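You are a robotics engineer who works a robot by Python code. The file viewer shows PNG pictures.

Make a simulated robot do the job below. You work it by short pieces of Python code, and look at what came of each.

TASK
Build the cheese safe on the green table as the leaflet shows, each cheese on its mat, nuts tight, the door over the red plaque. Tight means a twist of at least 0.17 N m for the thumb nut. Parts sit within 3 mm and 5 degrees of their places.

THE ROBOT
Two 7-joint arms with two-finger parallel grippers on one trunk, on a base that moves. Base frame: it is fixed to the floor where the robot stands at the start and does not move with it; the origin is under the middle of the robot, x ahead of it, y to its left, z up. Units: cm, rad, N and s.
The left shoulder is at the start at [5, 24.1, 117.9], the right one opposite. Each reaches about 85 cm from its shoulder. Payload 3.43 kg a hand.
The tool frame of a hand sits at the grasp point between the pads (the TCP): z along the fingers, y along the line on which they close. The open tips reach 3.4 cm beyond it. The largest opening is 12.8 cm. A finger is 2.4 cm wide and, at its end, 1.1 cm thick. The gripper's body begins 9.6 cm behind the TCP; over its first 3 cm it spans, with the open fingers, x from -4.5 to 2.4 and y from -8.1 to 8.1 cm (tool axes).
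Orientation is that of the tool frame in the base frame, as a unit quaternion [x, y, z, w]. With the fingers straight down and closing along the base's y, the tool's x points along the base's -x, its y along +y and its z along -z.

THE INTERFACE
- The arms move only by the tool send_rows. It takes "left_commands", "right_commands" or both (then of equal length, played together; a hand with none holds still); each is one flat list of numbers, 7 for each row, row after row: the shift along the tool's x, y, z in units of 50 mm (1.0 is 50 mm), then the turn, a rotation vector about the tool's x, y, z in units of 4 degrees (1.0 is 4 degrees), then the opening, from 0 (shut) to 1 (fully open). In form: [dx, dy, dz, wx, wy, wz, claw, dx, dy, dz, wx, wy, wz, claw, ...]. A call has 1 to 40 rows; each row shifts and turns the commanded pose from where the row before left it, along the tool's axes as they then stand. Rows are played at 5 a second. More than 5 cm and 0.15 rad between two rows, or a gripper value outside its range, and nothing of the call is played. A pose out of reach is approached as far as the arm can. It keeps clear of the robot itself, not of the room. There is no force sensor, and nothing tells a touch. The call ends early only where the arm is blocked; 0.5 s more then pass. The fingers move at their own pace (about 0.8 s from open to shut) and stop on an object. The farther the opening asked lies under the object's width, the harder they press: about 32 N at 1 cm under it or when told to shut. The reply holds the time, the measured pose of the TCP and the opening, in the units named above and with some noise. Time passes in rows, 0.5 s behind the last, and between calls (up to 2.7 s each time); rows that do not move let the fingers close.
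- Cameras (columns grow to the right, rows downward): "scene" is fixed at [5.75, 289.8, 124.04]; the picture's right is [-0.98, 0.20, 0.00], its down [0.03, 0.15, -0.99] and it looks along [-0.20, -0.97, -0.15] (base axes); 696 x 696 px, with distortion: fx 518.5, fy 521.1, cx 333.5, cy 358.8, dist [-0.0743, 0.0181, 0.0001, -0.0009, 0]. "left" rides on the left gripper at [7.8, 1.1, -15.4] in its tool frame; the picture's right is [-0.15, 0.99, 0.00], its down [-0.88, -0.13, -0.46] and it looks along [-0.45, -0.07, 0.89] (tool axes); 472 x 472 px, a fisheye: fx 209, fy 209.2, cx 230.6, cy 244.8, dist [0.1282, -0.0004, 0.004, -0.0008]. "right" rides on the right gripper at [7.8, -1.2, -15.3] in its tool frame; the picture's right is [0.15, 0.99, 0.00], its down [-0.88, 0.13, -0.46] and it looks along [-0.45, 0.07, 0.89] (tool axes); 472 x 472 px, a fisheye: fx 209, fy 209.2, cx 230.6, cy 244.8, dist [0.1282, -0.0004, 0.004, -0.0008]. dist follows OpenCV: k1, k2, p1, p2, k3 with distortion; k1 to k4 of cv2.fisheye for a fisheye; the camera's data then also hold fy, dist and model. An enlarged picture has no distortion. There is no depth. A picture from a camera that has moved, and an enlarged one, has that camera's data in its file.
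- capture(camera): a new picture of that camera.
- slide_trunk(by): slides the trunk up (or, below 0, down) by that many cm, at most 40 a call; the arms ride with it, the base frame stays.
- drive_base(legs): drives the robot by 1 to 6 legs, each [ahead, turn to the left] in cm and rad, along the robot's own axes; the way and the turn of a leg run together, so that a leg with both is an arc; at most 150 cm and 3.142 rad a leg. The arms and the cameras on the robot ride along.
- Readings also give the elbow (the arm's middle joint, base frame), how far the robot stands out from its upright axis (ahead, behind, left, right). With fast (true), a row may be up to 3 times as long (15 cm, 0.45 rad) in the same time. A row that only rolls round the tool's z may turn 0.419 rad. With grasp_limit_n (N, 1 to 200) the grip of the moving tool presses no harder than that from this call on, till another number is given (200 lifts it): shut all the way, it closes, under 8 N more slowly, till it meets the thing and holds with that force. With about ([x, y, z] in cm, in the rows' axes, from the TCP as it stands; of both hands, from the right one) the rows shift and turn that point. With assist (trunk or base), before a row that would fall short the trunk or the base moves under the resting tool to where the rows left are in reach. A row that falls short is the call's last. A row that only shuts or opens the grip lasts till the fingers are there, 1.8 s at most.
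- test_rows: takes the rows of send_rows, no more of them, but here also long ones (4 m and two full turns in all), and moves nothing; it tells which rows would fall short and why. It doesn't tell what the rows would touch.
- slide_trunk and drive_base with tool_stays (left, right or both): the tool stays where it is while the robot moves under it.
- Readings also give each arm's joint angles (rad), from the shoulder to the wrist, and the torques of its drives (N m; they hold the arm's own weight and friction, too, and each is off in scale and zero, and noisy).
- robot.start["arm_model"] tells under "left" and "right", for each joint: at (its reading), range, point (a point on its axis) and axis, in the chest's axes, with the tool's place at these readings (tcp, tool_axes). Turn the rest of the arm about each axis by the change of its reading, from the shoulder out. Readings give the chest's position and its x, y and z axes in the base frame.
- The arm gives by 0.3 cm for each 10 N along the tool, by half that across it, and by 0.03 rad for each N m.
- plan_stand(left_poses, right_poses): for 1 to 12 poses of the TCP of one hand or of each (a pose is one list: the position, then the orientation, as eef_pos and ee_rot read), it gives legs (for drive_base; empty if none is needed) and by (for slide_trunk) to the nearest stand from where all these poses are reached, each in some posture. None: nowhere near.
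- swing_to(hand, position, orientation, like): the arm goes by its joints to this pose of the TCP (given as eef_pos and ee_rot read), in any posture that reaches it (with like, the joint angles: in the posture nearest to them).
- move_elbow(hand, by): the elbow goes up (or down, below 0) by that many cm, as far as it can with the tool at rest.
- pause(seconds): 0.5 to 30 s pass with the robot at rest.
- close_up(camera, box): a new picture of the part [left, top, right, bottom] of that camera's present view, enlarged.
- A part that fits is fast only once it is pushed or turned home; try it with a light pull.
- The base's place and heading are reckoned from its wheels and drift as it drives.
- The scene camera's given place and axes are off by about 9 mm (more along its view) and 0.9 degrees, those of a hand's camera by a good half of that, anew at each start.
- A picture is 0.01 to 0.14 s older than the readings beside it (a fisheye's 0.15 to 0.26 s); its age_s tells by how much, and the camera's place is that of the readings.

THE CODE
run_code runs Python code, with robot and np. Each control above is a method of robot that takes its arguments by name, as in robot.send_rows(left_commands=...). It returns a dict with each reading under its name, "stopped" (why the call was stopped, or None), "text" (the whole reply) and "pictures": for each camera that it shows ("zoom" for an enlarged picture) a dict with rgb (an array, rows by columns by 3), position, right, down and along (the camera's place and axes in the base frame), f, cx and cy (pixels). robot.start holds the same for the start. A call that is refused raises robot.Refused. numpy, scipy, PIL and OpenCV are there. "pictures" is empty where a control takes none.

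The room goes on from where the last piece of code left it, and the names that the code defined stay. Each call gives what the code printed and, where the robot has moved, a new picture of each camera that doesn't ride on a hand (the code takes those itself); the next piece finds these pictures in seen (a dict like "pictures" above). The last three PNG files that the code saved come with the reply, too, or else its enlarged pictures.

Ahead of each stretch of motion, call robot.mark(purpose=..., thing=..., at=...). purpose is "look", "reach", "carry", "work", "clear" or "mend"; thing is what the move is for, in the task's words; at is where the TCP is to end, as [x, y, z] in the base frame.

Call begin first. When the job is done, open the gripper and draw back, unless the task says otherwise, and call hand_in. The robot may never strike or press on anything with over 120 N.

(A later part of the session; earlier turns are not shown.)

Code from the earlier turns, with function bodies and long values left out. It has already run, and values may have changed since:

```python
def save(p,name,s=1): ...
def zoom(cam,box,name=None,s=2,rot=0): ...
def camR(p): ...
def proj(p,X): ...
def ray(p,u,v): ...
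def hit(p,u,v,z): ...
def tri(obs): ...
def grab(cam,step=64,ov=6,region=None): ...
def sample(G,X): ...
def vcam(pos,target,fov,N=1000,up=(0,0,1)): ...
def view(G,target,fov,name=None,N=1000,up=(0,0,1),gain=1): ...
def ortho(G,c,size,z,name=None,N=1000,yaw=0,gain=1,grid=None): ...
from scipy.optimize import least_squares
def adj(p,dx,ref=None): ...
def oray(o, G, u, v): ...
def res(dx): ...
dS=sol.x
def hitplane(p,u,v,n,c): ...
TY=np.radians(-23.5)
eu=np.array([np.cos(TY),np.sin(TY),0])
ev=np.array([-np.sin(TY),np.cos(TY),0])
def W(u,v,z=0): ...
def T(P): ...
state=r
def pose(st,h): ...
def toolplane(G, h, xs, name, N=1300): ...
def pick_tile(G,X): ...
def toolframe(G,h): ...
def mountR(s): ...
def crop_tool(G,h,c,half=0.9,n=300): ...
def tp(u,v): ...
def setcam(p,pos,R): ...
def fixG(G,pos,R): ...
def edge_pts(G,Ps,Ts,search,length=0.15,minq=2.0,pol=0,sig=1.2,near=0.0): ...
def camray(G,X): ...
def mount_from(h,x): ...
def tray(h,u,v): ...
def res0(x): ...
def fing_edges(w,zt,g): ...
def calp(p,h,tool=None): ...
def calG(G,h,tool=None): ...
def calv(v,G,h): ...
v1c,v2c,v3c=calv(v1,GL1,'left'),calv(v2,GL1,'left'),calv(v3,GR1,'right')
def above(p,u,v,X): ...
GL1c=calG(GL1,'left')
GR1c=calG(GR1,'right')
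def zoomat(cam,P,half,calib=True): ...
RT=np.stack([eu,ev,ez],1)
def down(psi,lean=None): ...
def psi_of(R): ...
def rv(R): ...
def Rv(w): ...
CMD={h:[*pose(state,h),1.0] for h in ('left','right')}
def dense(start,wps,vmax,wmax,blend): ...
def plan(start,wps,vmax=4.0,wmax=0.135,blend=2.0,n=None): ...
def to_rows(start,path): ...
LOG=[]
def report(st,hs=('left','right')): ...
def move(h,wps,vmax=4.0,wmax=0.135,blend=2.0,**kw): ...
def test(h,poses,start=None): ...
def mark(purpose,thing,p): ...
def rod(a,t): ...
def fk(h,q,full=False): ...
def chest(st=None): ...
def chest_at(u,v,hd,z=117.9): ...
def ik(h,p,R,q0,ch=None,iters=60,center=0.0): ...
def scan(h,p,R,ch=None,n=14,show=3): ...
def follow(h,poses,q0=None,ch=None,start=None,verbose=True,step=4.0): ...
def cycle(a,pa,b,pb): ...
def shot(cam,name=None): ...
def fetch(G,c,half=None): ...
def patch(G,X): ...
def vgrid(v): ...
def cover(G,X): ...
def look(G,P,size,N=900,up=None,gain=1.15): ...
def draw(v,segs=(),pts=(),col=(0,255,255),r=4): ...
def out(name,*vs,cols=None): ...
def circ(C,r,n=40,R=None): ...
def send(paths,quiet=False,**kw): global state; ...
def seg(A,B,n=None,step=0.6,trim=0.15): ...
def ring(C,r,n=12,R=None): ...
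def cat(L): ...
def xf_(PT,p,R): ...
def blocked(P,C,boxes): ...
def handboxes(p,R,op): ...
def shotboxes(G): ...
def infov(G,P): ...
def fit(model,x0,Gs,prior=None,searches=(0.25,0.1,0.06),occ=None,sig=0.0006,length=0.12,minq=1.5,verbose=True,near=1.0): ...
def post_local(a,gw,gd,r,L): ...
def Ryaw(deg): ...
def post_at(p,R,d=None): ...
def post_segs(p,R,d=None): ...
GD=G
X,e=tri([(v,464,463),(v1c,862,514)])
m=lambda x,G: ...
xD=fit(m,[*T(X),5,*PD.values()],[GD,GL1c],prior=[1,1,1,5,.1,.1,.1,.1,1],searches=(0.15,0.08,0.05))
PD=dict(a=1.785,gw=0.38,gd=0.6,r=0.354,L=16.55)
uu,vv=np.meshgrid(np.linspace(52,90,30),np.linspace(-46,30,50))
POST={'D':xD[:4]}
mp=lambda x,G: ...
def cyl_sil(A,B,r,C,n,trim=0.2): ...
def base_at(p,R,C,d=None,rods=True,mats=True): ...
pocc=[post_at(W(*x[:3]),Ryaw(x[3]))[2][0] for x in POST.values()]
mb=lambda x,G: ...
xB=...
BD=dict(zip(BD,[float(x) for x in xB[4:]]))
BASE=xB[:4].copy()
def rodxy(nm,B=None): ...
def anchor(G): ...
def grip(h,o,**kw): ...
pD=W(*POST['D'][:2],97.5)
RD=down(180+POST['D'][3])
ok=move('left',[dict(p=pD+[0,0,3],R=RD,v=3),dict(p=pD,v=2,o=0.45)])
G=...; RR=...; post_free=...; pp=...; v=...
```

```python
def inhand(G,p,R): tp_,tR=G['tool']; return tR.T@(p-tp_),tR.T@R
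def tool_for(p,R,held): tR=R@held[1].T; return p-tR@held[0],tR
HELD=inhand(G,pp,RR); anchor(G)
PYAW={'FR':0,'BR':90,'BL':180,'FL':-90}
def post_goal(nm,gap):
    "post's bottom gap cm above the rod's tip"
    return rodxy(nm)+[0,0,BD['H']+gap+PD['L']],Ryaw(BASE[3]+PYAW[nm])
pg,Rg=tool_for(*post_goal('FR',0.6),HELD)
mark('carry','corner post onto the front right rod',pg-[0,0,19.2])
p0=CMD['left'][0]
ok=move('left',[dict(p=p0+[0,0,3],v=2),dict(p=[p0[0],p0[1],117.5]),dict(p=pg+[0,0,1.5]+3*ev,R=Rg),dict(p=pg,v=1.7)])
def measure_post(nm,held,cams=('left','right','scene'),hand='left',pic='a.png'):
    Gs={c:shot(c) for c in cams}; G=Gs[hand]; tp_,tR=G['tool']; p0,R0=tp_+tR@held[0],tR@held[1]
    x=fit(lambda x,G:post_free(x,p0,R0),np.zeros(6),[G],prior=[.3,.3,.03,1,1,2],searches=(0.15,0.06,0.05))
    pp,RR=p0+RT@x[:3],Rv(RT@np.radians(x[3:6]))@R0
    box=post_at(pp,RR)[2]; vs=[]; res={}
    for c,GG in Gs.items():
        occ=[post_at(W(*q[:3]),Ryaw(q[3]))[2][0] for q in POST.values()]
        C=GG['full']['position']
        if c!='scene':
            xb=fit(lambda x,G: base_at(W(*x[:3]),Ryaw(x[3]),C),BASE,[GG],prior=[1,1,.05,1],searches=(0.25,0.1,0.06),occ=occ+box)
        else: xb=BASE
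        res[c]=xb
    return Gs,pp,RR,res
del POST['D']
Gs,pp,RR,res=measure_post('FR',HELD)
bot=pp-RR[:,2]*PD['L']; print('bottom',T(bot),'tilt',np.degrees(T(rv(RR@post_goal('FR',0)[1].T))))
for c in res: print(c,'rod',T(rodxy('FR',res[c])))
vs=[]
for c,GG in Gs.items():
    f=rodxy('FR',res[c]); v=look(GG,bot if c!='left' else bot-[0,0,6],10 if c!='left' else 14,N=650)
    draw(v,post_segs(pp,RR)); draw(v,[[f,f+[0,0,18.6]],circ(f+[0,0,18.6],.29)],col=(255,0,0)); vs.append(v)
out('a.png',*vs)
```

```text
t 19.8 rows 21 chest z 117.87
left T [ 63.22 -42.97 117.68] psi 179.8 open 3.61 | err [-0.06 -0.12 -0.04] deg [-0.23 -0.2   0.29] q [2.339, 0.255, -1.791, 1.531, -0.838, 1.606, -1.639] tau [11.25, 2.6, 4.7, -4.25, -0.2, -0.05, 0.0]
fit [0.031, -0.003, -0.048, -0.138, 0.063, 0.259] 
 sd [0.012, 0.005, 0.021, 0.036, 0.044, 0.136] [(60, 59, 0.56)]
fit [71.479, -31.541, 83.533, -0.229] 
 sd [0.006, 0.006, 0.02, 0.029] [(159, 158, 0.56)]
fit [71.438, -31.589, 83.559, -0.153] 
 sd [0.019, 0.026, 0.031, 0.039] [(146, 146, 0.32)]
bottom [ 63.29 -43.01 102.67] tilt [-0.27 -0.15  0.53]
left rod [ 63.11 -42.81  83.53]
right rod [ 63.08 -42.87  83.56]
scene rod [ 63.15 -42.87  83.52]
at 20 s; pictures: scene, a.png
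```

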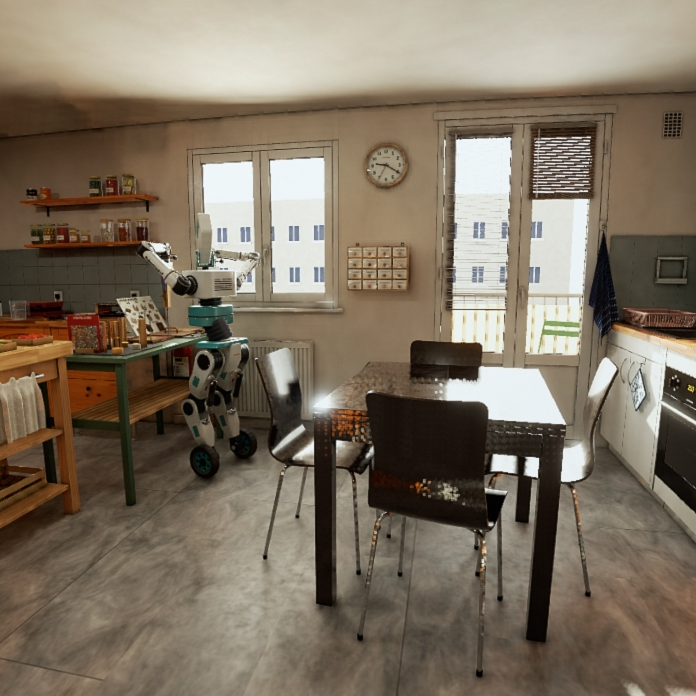

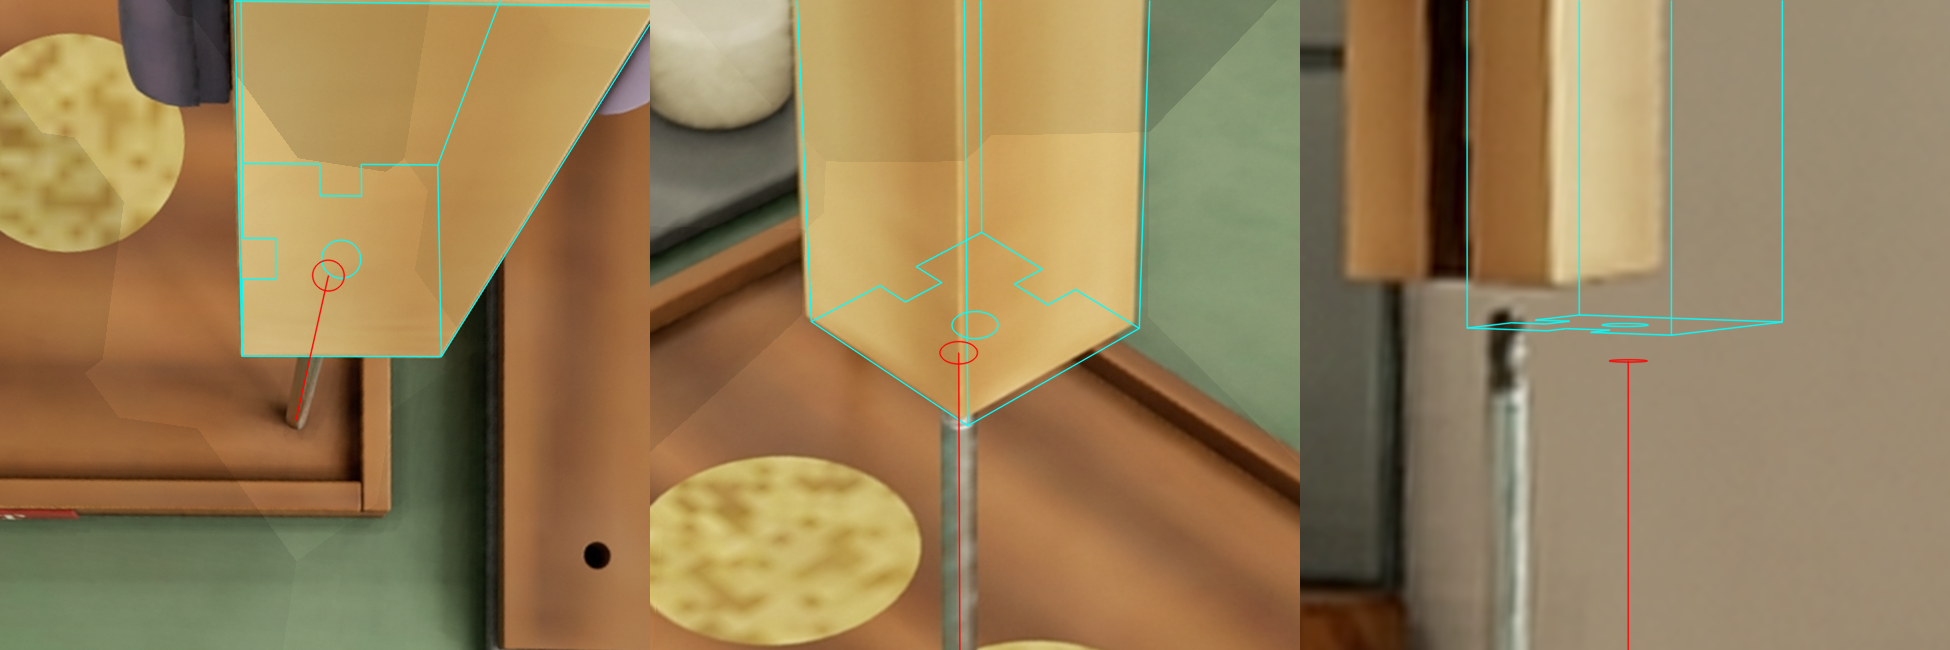

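```python
GS=Gs['scene']; vsx=vs[2]
tipq=proj(vsx,rodxy('FR')+[0,0,18.6]); d0=ray(vsx,*tipq); d1=ray(vsx,206,311)
Rfix=Rv(np.cross(d1,d0)); dS=np.r_[dS[:3],rv(Rfix@Rv(dS[3:]))]
def rescene(G): f=adj(G['raw'],dS); G['full']=f; G['tiles']=[(b,setcam(t,f['position'],camR(f))) for b,t in G['tiles']]
rescene(GS)
def statics(C):
    L=[post_at(W(*q[:3]),Ryaw(q[3])) for q in POST.values()]+[base_at(W(*BASE[:3]),Ryaw(BASE[3]),C)]
    return L
def merge(L): return np.vstack([l[0] for l in L]),np.vstack([l[1] for l in L]),sum([list(l[2]) for l in L],[])
def camshift(m,C,dx,piv=None):
    "model as seen by a camera whose stated pose is off by dx (cm, deg)"
    Rr=Rv(np.radians(dx[3:])); c=C if piv is None else piv
    return c+(m[0]-c)@Rr.T+dx[:3],m[1]@Rr.T,[(c+Rr@(b[0]-c)+dx[:3],Rr@b[1],b[2]) for b in m[2]]
C=GS['full']['position']; piv=W(*BASE[:3])
st_=merge(statics(C)+[post_at(pp,RR)])
dx=fit(lambda x,G:camshift(st_,C,x,piv),np.zeros(6),[GS],prior=[2,2,1,.3,.3,2],searches=(0.7,0.4,0.3),length=0.25,minq=1.0)
Rr=Rv(np.radians(dx[3:])); Cn=piv+Rr.T@(C-dx[:3]-piv); dS=np.r_[Cn-GS['raw']['position'],rv(Rr.T@Rv(dS[3:]))]; rescene(GS); print(dS)
v=look(GS,W(68,-20,95),45,N=1200); C=GS['full']['position']
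for q in POST.values(): draw(v,post_segs(W(*q[:3]),Ryaw(q[3])))
draw(v,post_segs(pp,RR)); draw(v,[[rodxy(n),rodxy(n)+[0,0,18.6]] for n in PYAW],col=(255,0,0)); out('a.png',v)
```

```text
fit [-0.432, 3.109, 0.245, 0.267, 0.17, 0.737] 
 sd [0.033, 0.227, 0.02, 0.039, 0.065, 0.041] [(514, 282, 1.82)]
[ 5.79 -2.52 -2.3   0.   -0.01 -0.02]
at 20 s; pictures: a.png
```

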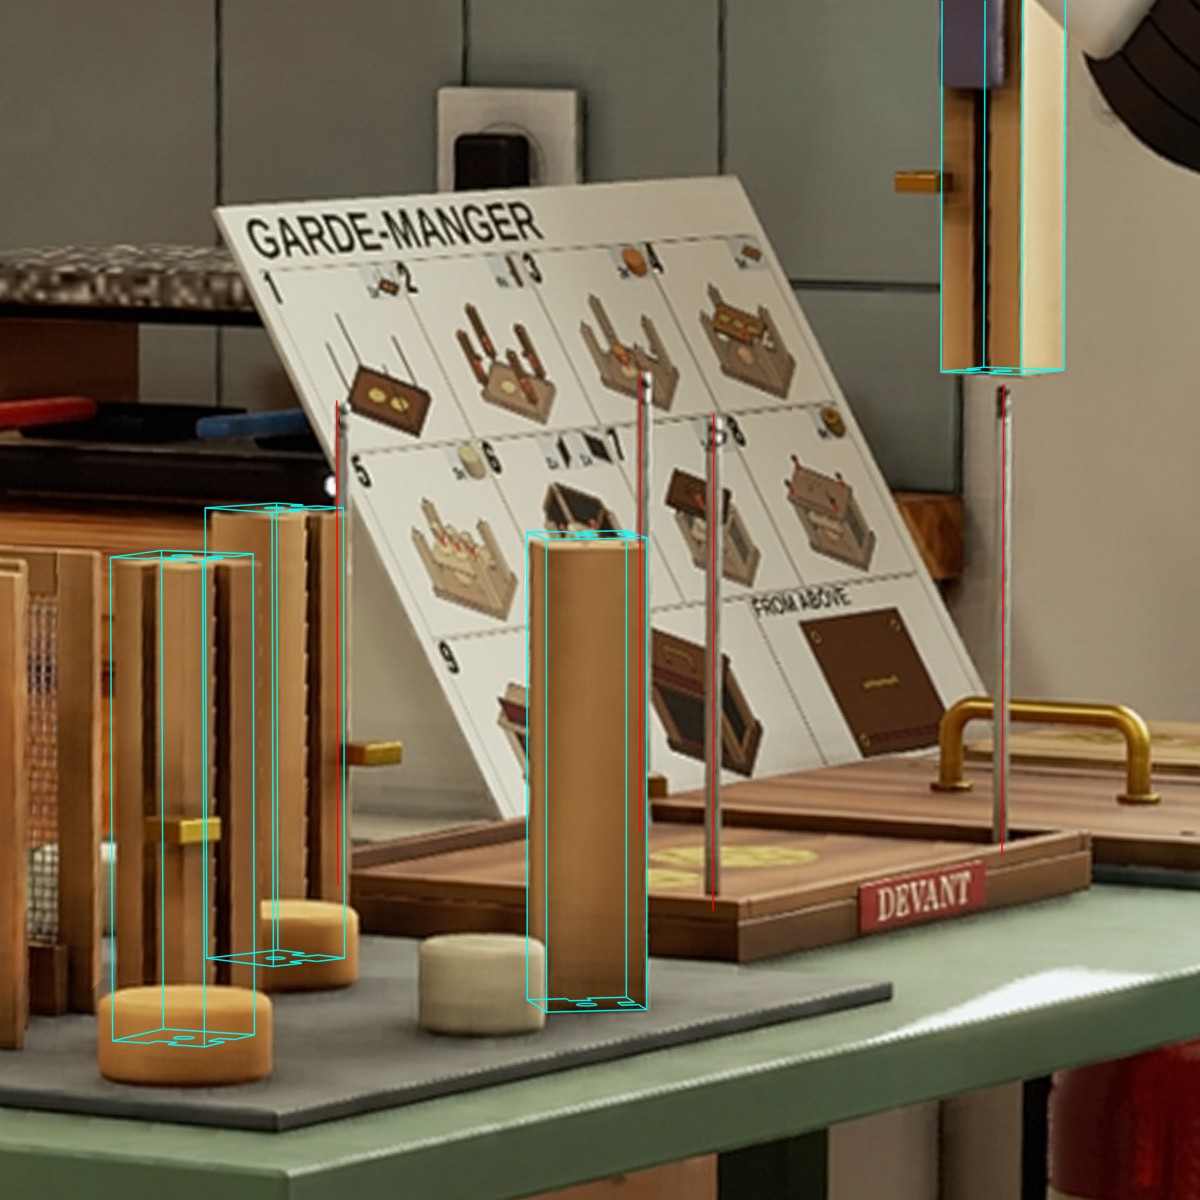

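```python
def joint(Gs,partfn,p0,R0,hand,B0=None,extra=None,pprior=(.3,.3,.03,1,1,2),searches=(0.15,0.08,0.05),verbose=True):
    "part pose, base pose and each camera's pose noise together; the frame is that of the holding hand's shot"
    B0=BASE if B0 is None else B0; L=[G for G in Gs.values() if G['cam']!='scene']
    def mdl(x,G):
        C=G['full']['position']; Rb=Rv(RT@np.radians([x[10],x[11],0]))@Ryaw(x[9]); pb=W(*x[6:9])
        parts=[partfn(p0+RT@x[:3],Rv(RT@np.radians(x[3:6]))@R0),base_at(pb,Rb,C)]+(extra(pb,Rb,C) if extra else [])
        m=merge(parts); m=(m[0],m[1],m[2]+[post_at(W(*q[:3]),Ryaw(q[3]))[2][0] for q in POST.values()])
        return m if G['cam']==hand else camshift(m,C,x[12:18])
    x=fit(mdl,np.r_[np.zeros(6),B0,0,0,np.zeros(6)],L,prior=[*pprior,.3,.3,.05,.3,.08,.08,.08,.08,.08,.12,.12,.12],searches=searches,verbose=verbose)
    return p0+RT@x[:3],Rv(RT@np.radians(x[3:6]))@R0,W(*x[6:9]),Rv(RT@np.radians([x[10],x[11],0]))@Ryaw(x[9]),x
def rel_post(nm,pp,RR,pb,Rb):
    su=-1 if nm[0]=='F' else 1; sv=1 if nm[1]=='L' else -1
    tip=pb+Rb@[su*BD['hu'],sv*BD['hv'],BD['H']]; bot=pp-RR[:,2]*PD['L']; Rw=Rb@Rv([0,0,np.radians(PYAW[nm])])
    print('bottom - tip',T(bot-tip),'turn',np.degrees(T(rv(RR@Rw.T)))); return tip,bot,Rw
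pp,RR,pb,Rb,x=joint(Gs,post_at,pp,RR,'left'); tip,bot,Rw=rel_post('FR',pp,RR,pb,Rb)
```

```text
fit [-0.008, -0.004, 0.013, 0.024, -0.022, -0.175, 71.494, -31.523, 83.459, -0.128, 0.197, -0.0, -0.008, 0.145, 0.062, -0.199, -0.039, 0.038] 
 sd [0.011, 0.006, 0.019, 0.039, 0.039, 0.151, 0.007, 0.008, 0.026, 0.025, 0.043, 0.04, 0.042, 0.035, 0.044, 0.038, 0.041, 0.046] [(219, 217, 0.57), (194, 189, 0.46)]
bottom - tip [ 0.15 -0.14  0.66] turn [-0.44 -0.17  0.26]
at 20 s; pictures: 264_zoom.png
```

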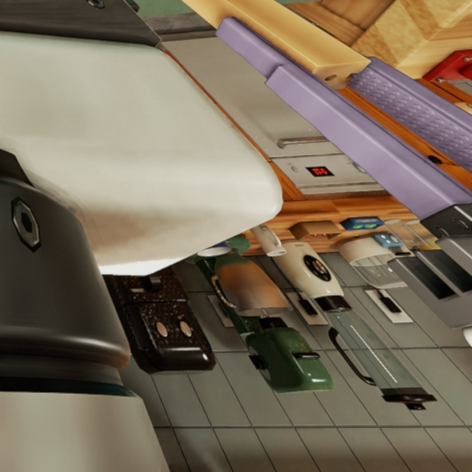

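```python
def corrected(h,pivot,shift,Rfix):
    p,R,o=CMD[h]; return pivot+shift+Rfix@(p-pivot),Rfix@R
HELD=inhand(Gs['left'],pp,RR)
pn,Rn=corrected('left',bot,tip+[0,0,0.25]-bot,Rw@RR.T)
ok=move('left',[dict(p=pn,R=Rn,n=1)],blend=0.9)
def check_post(nm,hand='left',cams=('left','right')):
    global Gs,pp,RR,pb,Rb,tip,bot,Rw,HELD
    Gs={c:shot(c) for c in cams}; tp_,tR=Gs[hand]['tool']
    pp,RR,pb,Rb,x=joint(Gs,post_at,tp_+tR@HELD[0],tR@HELD[1],hand,searches=(0.2,0.08,0.05)); tip,bot,Rw=rel_post(nm,pp,RR,pb,Rb)
    HELD=inhand(Gs[hand],pp,RR); print('held',HELD[0],'bottom in tool',HELD[0]-HELD[1][:,2]*PD['L'])
    S=shot('scene'); vs=[look(S,bot,9,N=450)]
    for c,GG in Gs.items():
        v=look(GG,bot,9,N=450); draw(v,post_segs(pp,RR)); draw(v,[[tip-Rb[:,2]*18.6,tip],circ(tip,.29)],col=(255,0,0)); vs.append(v)
    out('a.png',*vs)
check_post('FR')
```

```text
t 20.6 rows 2 chest z 117.87
left T [ 63.27 -42.87 117.31] psi 179.7 open 3.61 | err [ 0.1  -0.04  0.  ] deg [ 0.05 -0.46  0.44] q [2.334, 0.25, -1.792, 1.536, -0.841, 1.604, -1.634] tau [11.42, 2.74, 4.6, -4.0, -0.16, 0.0, -0.04]
fit [-0.023, 0.021, 0.047, -0.074, -0.042, -0.278, 71.618, -31.508, 83.461, -0.183, 0.183, -0.039, -0.088, 0.047, 0.063, -0.079, 0.044, 0.049] 
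 sd [0.01, 0.005, 0.019, 0.039, 0.034, 0.144, 0.007, 0.007, 0.025, 0.025, 0.045, 0.044, 0.05, 0.033, 0.038, 0.035, 0.04, 0.045] [(218, 211, 0.41), (195, 195, 0.39)]
bottom - tip [ 0.   -0.03  0.33] turn [ 0.02 -0.17 -0.01]
held [ 0.12 -0.01 -1.57] bottom in tool [ 0.12 -0.01 14.98]
at 21 s; pictures: scene, a.png
```

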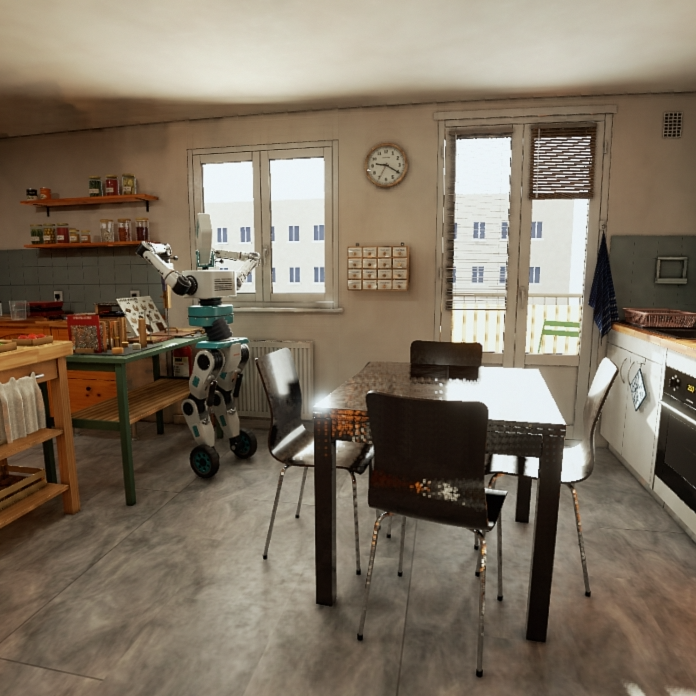

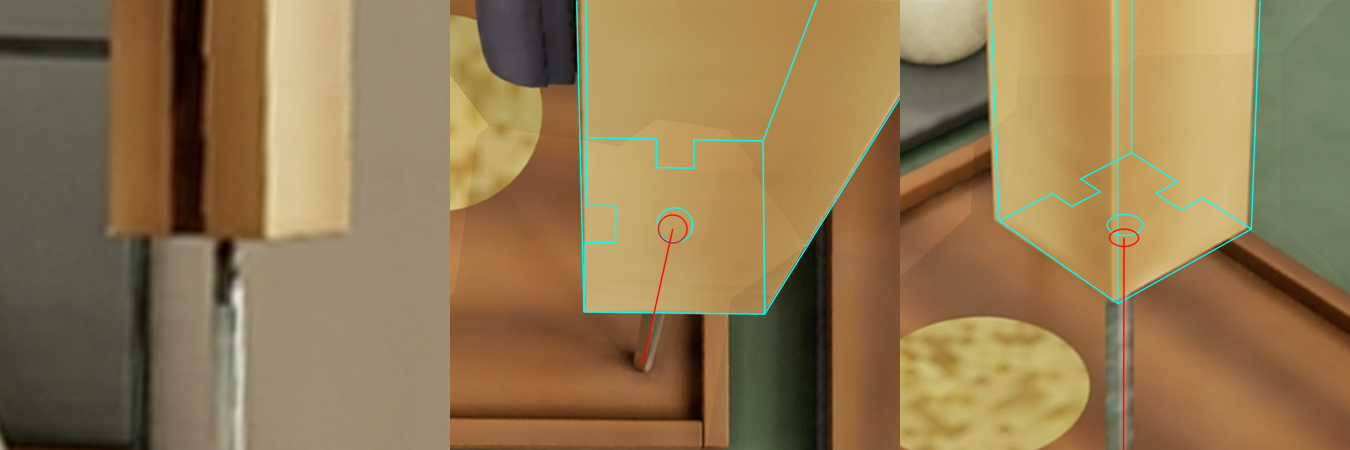

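```python
def wrench(h,st,ref):
    "force and moment on the tool (table axes) from the change of the drives' torques"
    c,Rc=chest(st); p,R,pts,axs=fk(h,st[h+'_joint angles'],True)
    J=np.vstack([np.cross(axs,(p-pts)/100).T,axs.T]); dt=np.array(st[h+'_joint torques'])-np.array(ref[h+'_joint torques'])
    w=-np.linalg.lstsq(J.T,dt,rcond=None)[0]; return T(Rc@w[:3]),T(Rc@w[3:])
def perr(h,st=None): p,R=pose(st or state,h); return T(p-CMD[h][0])
ref=state; e0=perr('left')
mark('work','corner post down the front right rod',CMD['left'][0]-[0,0,18.9])
ok=move('left',[dict(p=CMD['left'][0]-[0,0,1.2],v=0.6)],blend=0.9)
print('lag',perr('left')-e0,'wrench',wrench('left',state,ref))
check_post('FR')
```

```text
t 21.5 rows 3 chest z 117.87
left T [ 63.24 -42.88 116.2 ] psi 179.3 open 3.61 | err [ 0.07 -0.05  0.09] deg [-0.11 -0.26 -0.03] q [2.318, 0.257, -1.798, 1.564, -0.857, 1.58, -1.63] tau [11.89, 3.05, 4.54, -3.95, -0.17, -0.02, 0.03]
lag [-0.03 -0.01  0.09] wrench (array([ 0.81, -1.47, -0.1 ]), array([ 0.29,  0.29, -0.13]))
fit [0.006, -0.006, -0.011, 0.024, -0.015, -0.098, 71.446, -31.583, 83.411, -0.203, 0.082, 0.032, 0.013, -0.014, -0.007, -0.016, -0.059, 0.051] 
 sd [0.008, 0.005, 0.016, 0.037, 0.034, 0.137, 0.007, 0.007, 0.025, 0.025, 0.044, 0.042, 0.042, 0.03, 0.033, 0.033, 0.036, 0.044] [(215, 207, 0.42), (198, 196, 0.43)]
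bottom - tip [ 0.03  0.01 -0.84] turn [ 0.06 -0.07 -0.59]
held [ 0.11 -0.01 -1.56] bottom in tool [ 0.11 -0.   14.99]
at 21 s; pictures: scene, a.png
```

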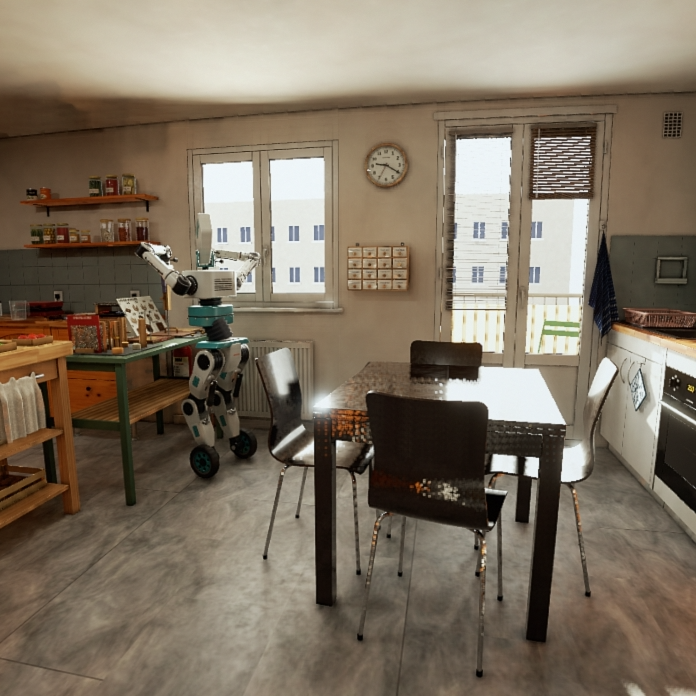

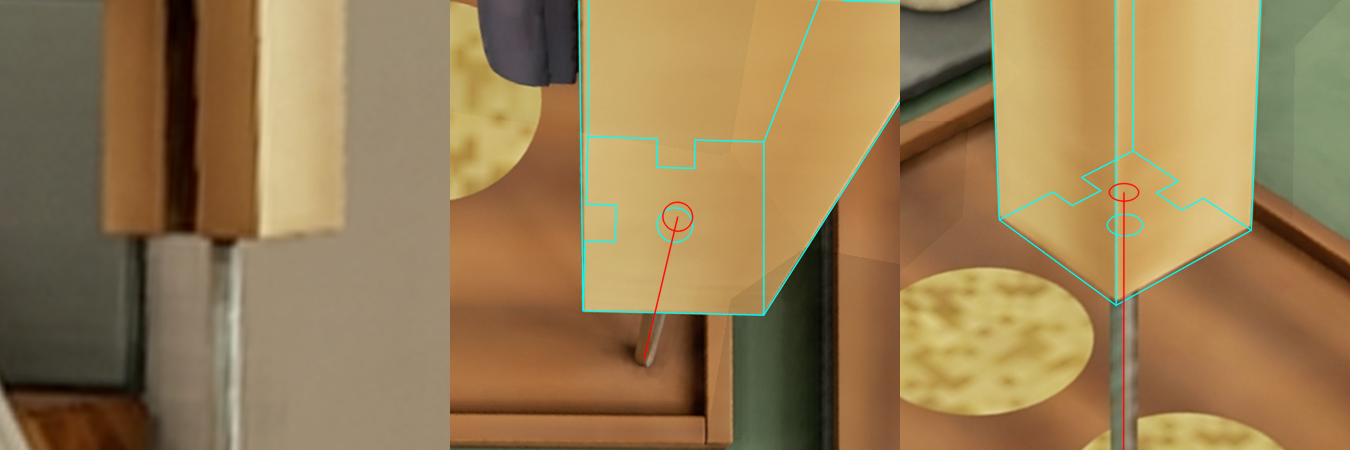

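```python
pn,Rn=corrected('left',bot,np.array([0,0,-16.5]),Rv([0,0,np.radians(0.35)]))
ok=move('left',[dict(p=pn,R=Rn,v=2.2)],blend=1.5)
print('lag',perr('left')-e0,'wrench',wrench('left',state,ref))
check_post('FR')
```

```text
t 23.7 rows 9 chest z 118.03
left T [ 63.3  -43.01  99.61] psi 179.8 open 3.61 | err [ 0.13 -0.18  0.  ] deg [-0.11 -0.26  0.2 ] q [2.108, 0.243, -1.997, 1.805, -1.098, 1.215, -1.485] tau [12.29, 1.6, 5.04, -3.0, -0.2, -0.1, 0.04]
lag [ 0.03 -0.14 -0.  ] wrench (array([ 4.73, -0.43, -0.42]), array([ 0.05,  1.44, -0.18]))
fit [-0.013, -0.015, 0.032, 0.107, -0.031, -0.239, 71.526, -31.587, 83.513, -0.237, 0.036, 0.099, -0.141, -0.02, -0.004, -0.025, -0.024, 0.073] 
 sd [0.011, 0.006, 0.02, 0.044, 0.041, 0.173, 0.006, 0.007, 0.015, 0.028, 0.051, 0.038, 0.05, 0.041, 0.046, 0.046, 0.042, 0.045] [(188, 176, 0.6), (157, 156, 0.5)]
bottom - tip [  0.06   0.01 -17.49] turn [ 0.25 -0.24 -0.21]
held [ 0.13 -0.03 -1.59] bottom in tool [ 0.11  0.01 14.96]
at 24 s; pictures: scene, a.png
```

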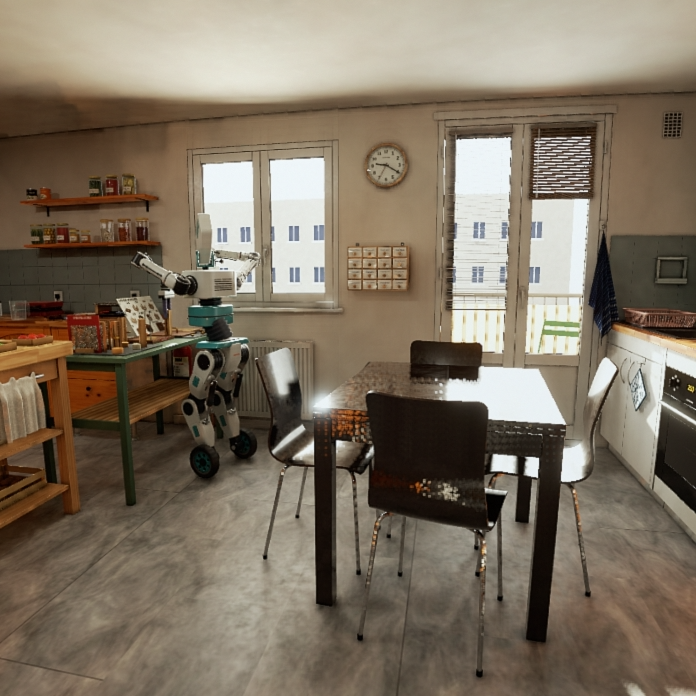

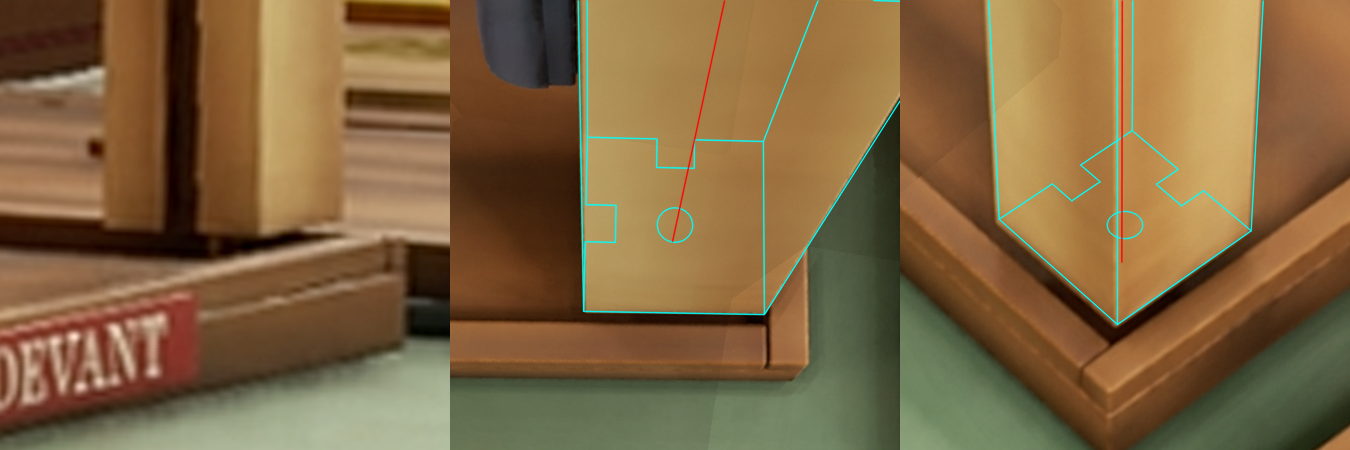

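```python
ref=state; e0=perr('left')
ok=move('left',[dict(p=CMD['left'][0]-[0,0,1.25],v=0.7)],blend=0.9)
print('lag',perr('left')-e0,'wrench',wrench('left',state,ref))
check_post('FR')
print('above floor',(bot-pb)[2])
```

```text
t 24.5 rows 3 chest z 118.04
left T [ 63.4  -42.81  98.65] psi 179.8 open 3.61 | err [0.23 0.01 0.29] deg [-0.2  -0.39  0.2 ] q [2.091, 0.239, -2.009, 1.81, -1.121, 1.196, -1.473] tau [10.45, 1.4, 4.27, -2.67, -0.12, -0.29, -0.07]
lag [0.1  0.2  0.29] wrench (array([-1.1 ,  0.52,  4.23]), array([ 0.15, -0.57,  0.17]))
fit [0.016, 0.034, -0.043, -0.11, 0.223, 0.498, 71.646, -31.452, 83.597, -0.283, -0.044, -0.012, -0.244, -0.048, 0.375, -0.033, 0.351, -0.058] 
 sd [0.009, 0.006, 0.019, 0.046, 0.038, 0.151, 0.007, 0.007, 0.016, 0.026, 0.032, 0.039, 0.053, 0.047, 0.065, 0.051, 0.053, 0.049] [(179, 168, 0.54), (154, 147, 0.54)]
bottom - tip [  0.03  -0.03 -18.57] turn [ 0.12 -0.02  0.33]
held [ 0.11  0.   -1.55] bottom in tool [ 0.16  0.01 15.  ]
above floor 0.038130660030319063
at 25 s; pictures: scene, a.png
```

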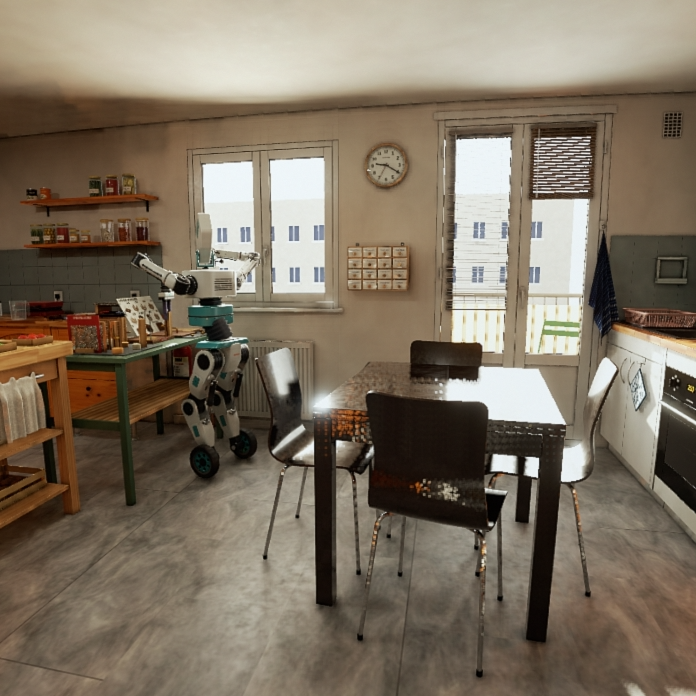

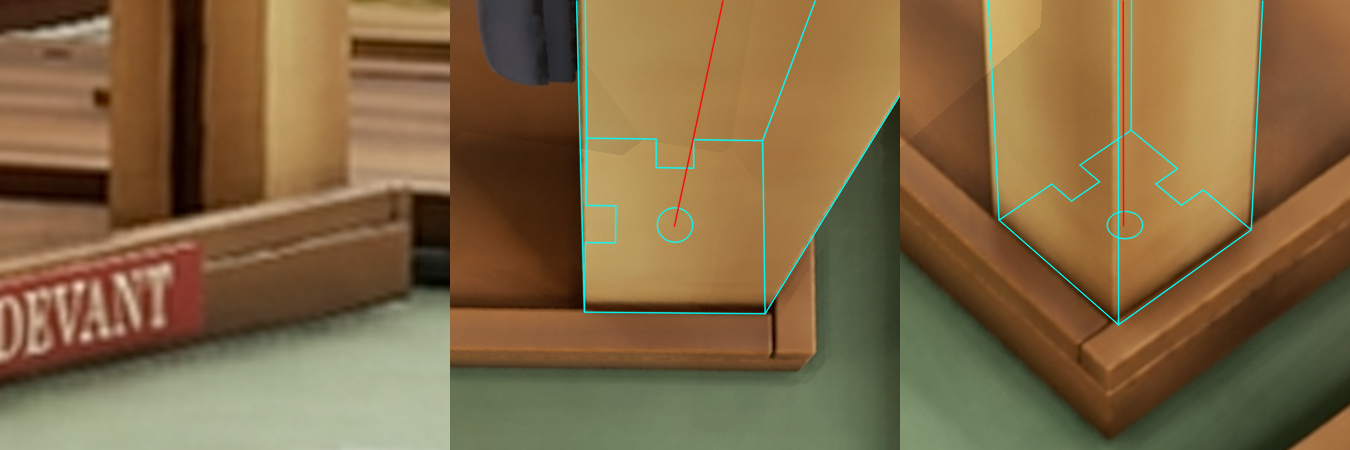

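```python
def rebias(h,dp,dw):
    CMD[h][0]=CMD[h][0]+RT@np.array(dp,float); CMD[h][1]=Rv(RT@np.radians(dw))@CMD[h][1]
rebias('left',[.1,-.07,.02],[-.07,-.28,.18])
SET=['FR']
def setposts(pb,Rb,C): return [post_at(pb+Rb@[(-1 if n[0]=='F' else 1)*BD['hu'],(1 if n[1]=='L' else -1)*BD['hv'],PD['L']],Rb@Rv([0,0,np.radians(PYAW[n])])) for n in SET]
q=POST['C']; pC=W(*q[:2],97.5); RC=down(q[3]+90)
p0=CMD['left'][0]
wps=[dict(p=[p0[0],p0[1],109.5],o=0.46),dict(p=pC+[0,0,10.5],R=RC,o=0.5),dict(p=pC+[0,0,3],v=3),dict(p=pC,v=2,o=0.45)]
test('left',[(wps[0]['p'],CMD['left'][1]),(pC+[0,0,10],RC),(pC,RC),(pC+[0,0,20.5],RC),(rodxy('BR')+[0,0,34.5],down(179.8)),(rodxy('BR')+[0,0,15],down(179.8))])
mark('clear','corner post',wps[0]['p'])
grip('left',0.44,quiet=True)
mark('reach','second corner post',pC)
ok=move('left',wps)
def grasp_check(nm,h='left'):
    global HELD,pp,RR
    G=shot(h); p0,R0=W(*POST[nm][:3]),Ryaw(POST[nm][3])
    x=fit(lambda x,G:post_free(x,p0,R0),np.zeros(6),[G],prior=[.5,.5,.05,1,1,3],searches=(0.3,0.1,0.05))
    pp,RR=p0+RT@x[:3],Rv(RT@np.radians(x[3:6]))@R0; HELD=inhand(G,pp,RR)
    print('in tool',HELD[0],'axis',HELD[1][:,2],'yaw',np.degrees(np.arctan2(HELD[1][1,0],HELD[1][0,0])))
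    v=look(G,pp-[0,0,4],14,N=600); draw(v,post_segs(pp,RR)); out('a.png',v); return G
G=grasp_check('C')
```

```text
every row is in reach
t 29.4 rows 19 chest z 117.77
left T [73.81 -6.49 97.43] psi -103.9 open 5.78 | err [-0.01  0.06 -0.07] deg [0.15 0.18 0.09] q [2.246, 1.358, -2.22, 1.946, -1.442, 1.539, -0.974] tau [8.43, -5.27, 5.86, -0.6, -0.13, 0.0, 0.03]
fit [-0.06, 0.071, -0.33, -0.043, -0.102, -0.377] 
 sd [0.005, 0.008, 0.017, 0.036, 0.041, 0.129] [(73, 71, 0.35)]
in tool [ 0.    0.12 -1.29] axis [-0.    0.01 -1.  ] yaw 90.39232002567474
at 29 s; pictures: scene, a.png
```

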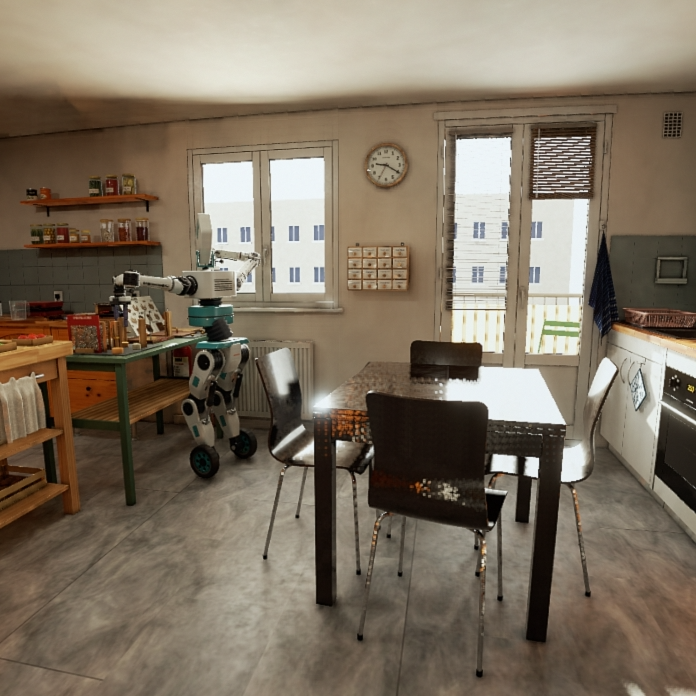

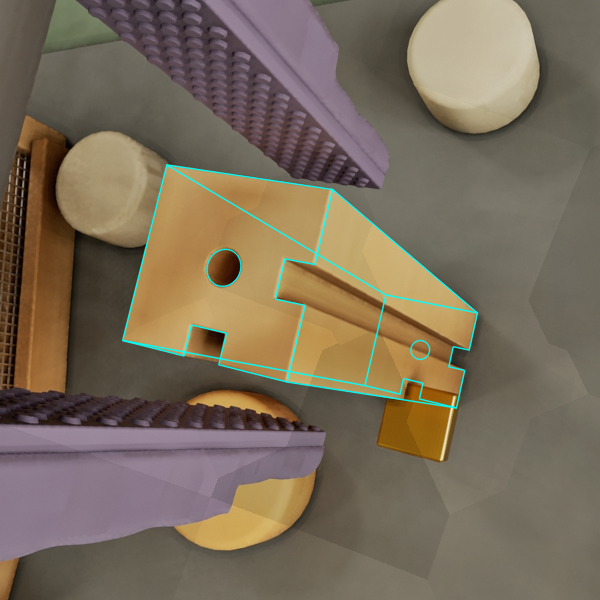

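```python
G1=G; G=grasp_check('C'); print(G1['raw']['position'],G['raw']['position'],G1['raw']['age_s'],G['raw']['age_s'],np.abs(G1['raw']['rgb'].astype(int)-G['raw']['rgb']).mean())
grip('left',0.0)
G=grasp_check('C')
```

```text
fit [-0.06, 0.071, -0.33, -0.043, -0.103, -0.376] 
 sd [0.005, 0.008, 0.017, 0.036, 0.041, 0.13] [(73, 71, 0.35)]
in tool [ 0.    0.12 -1.29] axis [-0.    0.01 -1.  ] yaw 90.39140416023704
[ 59.63 -41.03 112.85] [ 59.63 -41.03 112.85] 0.193 0.193 3.1426822991477543
t 30.6 rows 1 chest z 117.77
left T [73.79 -6.49 97.45] psi -104.0 open 3.59 | err [-0.03  0.07 -0.05] deg [ 0.22  0.26 -0.07] q [2.246, 1.358, -2.22, 1.946, -1.44, 1.541, -0.974] tau [8.16, -6.24, 5.93, -1.17, -0.15, -0.02, 0.0]
fit [0.056, 0.063, -0.017, 0.132, 0.386, -0.397] 
 sd [0.006, 0.011, 0.021, 0.043, 0.043, 0.18] [(68, 63, 0.41)]
in tool [-0.03 -0.01 -1.58] axis [-0. -0. -1.] yaw 90.35164770600748
at 31 s; pictures: scene, a.png
```

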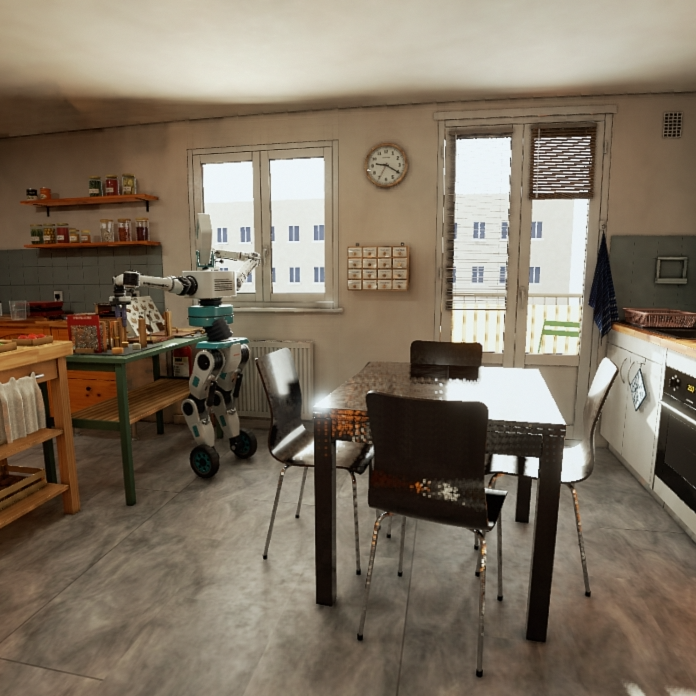

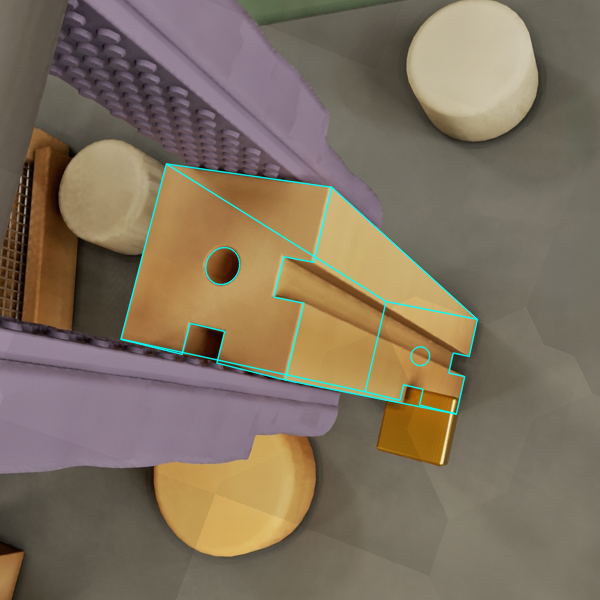

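```python
def move(h,wps,vmax=4.0,wmax=0.135,blend=2.0,hold=0,**kw):
    P=plan(CMD[h],wps,vmax,wmax,blend); return send({h:P+[P[-1]]*hold},**kw)
def check_post(nm,hand='left',cams=('left','right'),pics=True):
    global Gs,pp,RR,pb,Rb,tip,bot,Rw,HELD
    Gs={c:shot(c) for c in cams}; tp_,tR=Gs[hand]['tool']
    pp,RR,pb,Rb,x=joint(Gs,post_at,tp_+tR@HELD[0],tR@HELD[1],hand,extra=setposts,searches=(0.25,0.1,0.05)); tip,bot,Rw=rel_post(nm,pp,RR,pb,Rb)
    HELD=inhand(Gs[hand],pp,RR); print('held',HELD[0],'bottom in tool',HELD[0]-HELD[1][:,2]*PD['L'])
    S=shot('scene'); vs=[look(S,bot,9,N=450)]
    for c,GG in Gs.items():
        v=look(GG,bot,9,N=450); draw(v,post_segs(pp,RR)); draw(v,[[tip-Rb[:,2]*18.6,tip],circ(tip,.29)],col=(255,0,0)); vs.append(v)
    out('a.png',*vs)
del POST['C']
pg,Rg=tool_for(*post_goal('BR',0.45),HELD)
mark('carry','corner post onto the back right rod',pg-[0,0,19.05])
p0=CMD['left'][0]
ok=move('left',[dict(p=p0+[0,0,3],v=2),dict(p=[p0[0],p0[1],115]),dict(p=W(73,-16,120),R=down(232)),dict(p=pg+[0,0,1.5]+3*ev-1*eu,R=Rg),dict(p=pg,v=1.7)],hold=1)
check_post('BR',cams=('left',))
```

```text
t 35.1 rows 20 chest z 117.81
left T [ 79.75 -42.79 117.43] psi -179.7 open 3.59 | err [-0.03  0.13 -0.11] deg [0.14 0.39 0.19] q [2.075, 0.086, -1.751, 0.782, -1.114, 1.836, -2.126] tau [16.39, 1.56, 3.72, -2.79, -0.09, 0.18, -0.04]
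fit [0.019, -0.013, -0.013, 0.055, 0.056, 0.715, 71.397, -31.501, 83.479, -0.035, 0.063, 0.315, 0.0, 0.0, 0.0, 0.0, 0.0, 0.0] 
 sd [0.014, 0.007, 0.023, 0.041, 0.054, 0.222, 0.005, 0.005, 0.02, 0.022, 0.037, 0.034, 0.08, 0.08, 0.08, 0.12, 0.12, 0.12] [(287, 276, 0.58)]
bottom - tip [-0.08  0.07  0.44] turn [0.14 0.1  0.7 ]
held [-0.04 -0.03 -1.57] bottom in tool [-0.02  0.02 14.98]
at 35 s; pictures: scene, a.png
```

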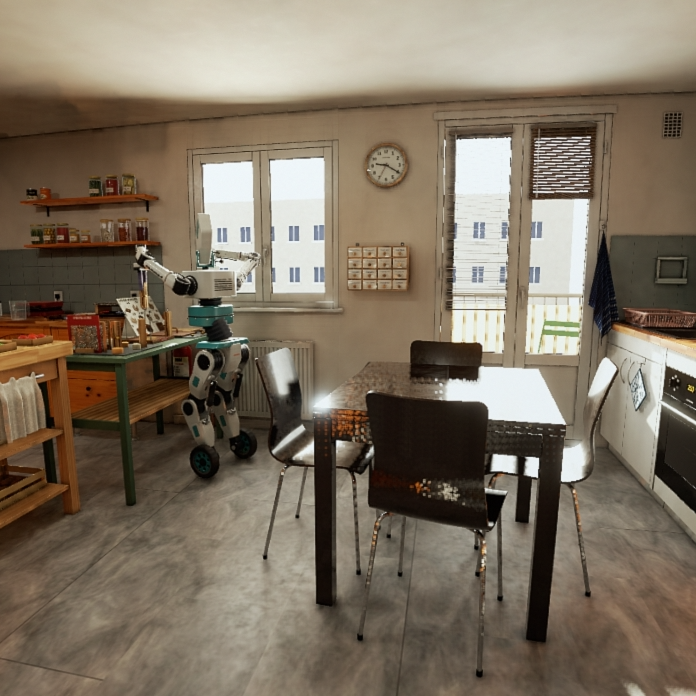

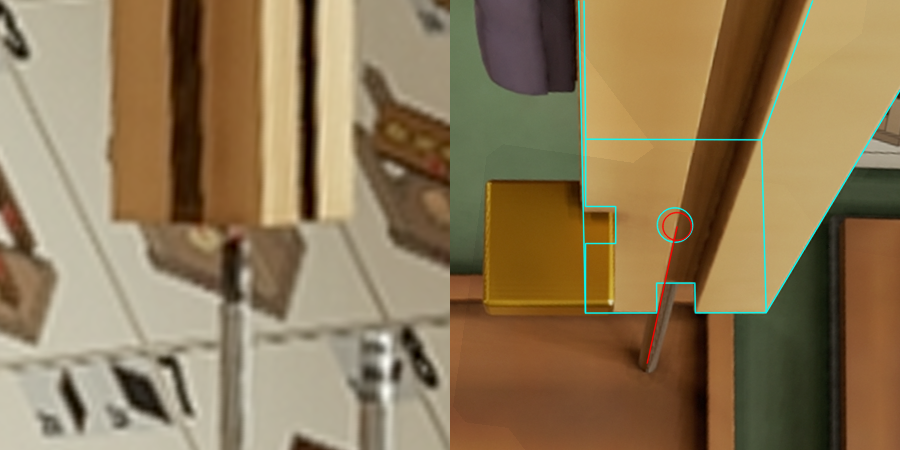

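```python
def start_on(h,shift,Rfix,gap,depth=0.8):
    global ref,e0
    ref=state; e0=perr(h)
    pn,Rn=corrected(h,bot,shift-[0,0,max(0,gap-0.3)],Rfix)
    ok=move(h,[dict(p=pn,R=Rn,n=1),dict(p=pn,n=0.6),dict(p=pn-[0,0,0.3+depth],v=0.55)],blend=0.4)
    lag=perr(h)-e0; F=wrench(h,state,ref); print('lag',lag,'wrench',F); return ok and lag[2]<0.3 and F[0][2]<5
mark('work','corner post down the back right rod',CMD['left'][0]-[0,0,19.05])
free=start_on('left',W(.03,-.09),Rv(RT@np.radians([-.1,-.05,-.4])),0.44)
if free:
    ok=move('left',[dict(p=CMD['left'][0]-[0,0,16.6],v=2.2)],blend=1.5,hold=1)
    print('lag',perr('left')-e0,'wrench',wrench('left',state,ref))
check_post('BR',cams=('left',)); print('above floor',(bot-pb)[2])
```

```text
t 36.3 rows 4 chest z 117.81
left T [ 79.83 -42.93 116.29] psi 179.7 open 3.59 | err [ 0.03  0.06 -0.01] deg [ 0.15  0.31 -0.02] q [2.059, 0.105, -1.752, 0.826, -1.122, 1.812, -2.115] tau [15.73, 1.37, 3.97, -3.07, -0.17, 0.0, -0.04]
lag [ 0.07 -0.07  0.1 ] wrench (array([-2.94,  2.5 , -0.2 ]), array([-0.29, -0.66,  0.05]))
t 38.7 rows 11 chest z 117.96
left T [ 79.64 -42.91  99.8 ] psi 179.8 open 3.59 | err [-0.16  0.07  0.1 ] deg [0.09 0.06 0.11] q [1.838, 0.23, -1.854, 1.166, -1.244, 1.475, -1.963] tau [16.4, 1.58, 4.87, -2.77, -0.83, -0.4, 0.03]
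lag [-0.13 -0.06  0.21] wrench (array([ 0.93, -0.31,  0.88]), array([0.85, 0.75, 0.04]))
fit [-0.051, 0.021, -0.012, -0.399, -1.062, -0.219, 71.482, -31.536, 83.536, 0.049, 0.047, 0.247, 0.0, 0.0, 0.0, 0.0, 0.0, 0.0] 
 sd [0.02, 0.013, 0.033, 0.062, 0.061, 0.346, 0.004, 0.004, 0.01, 0.018, 0.027, 0.03, 0.08, 0.08, 0.08, 0.12, 0.12, 0.12] [(221, 208, 0.6)]
bottom - tip [  0.13  -0.18 -17.32] turn [-0.39 -1.22 -0.09]
held [ 0.01 -0.   -1.56] bottom in tool [-0.27 -0.08 14.99]
above floor 1.2355900561307607
at 39 s; pictures: scene, a.png
```

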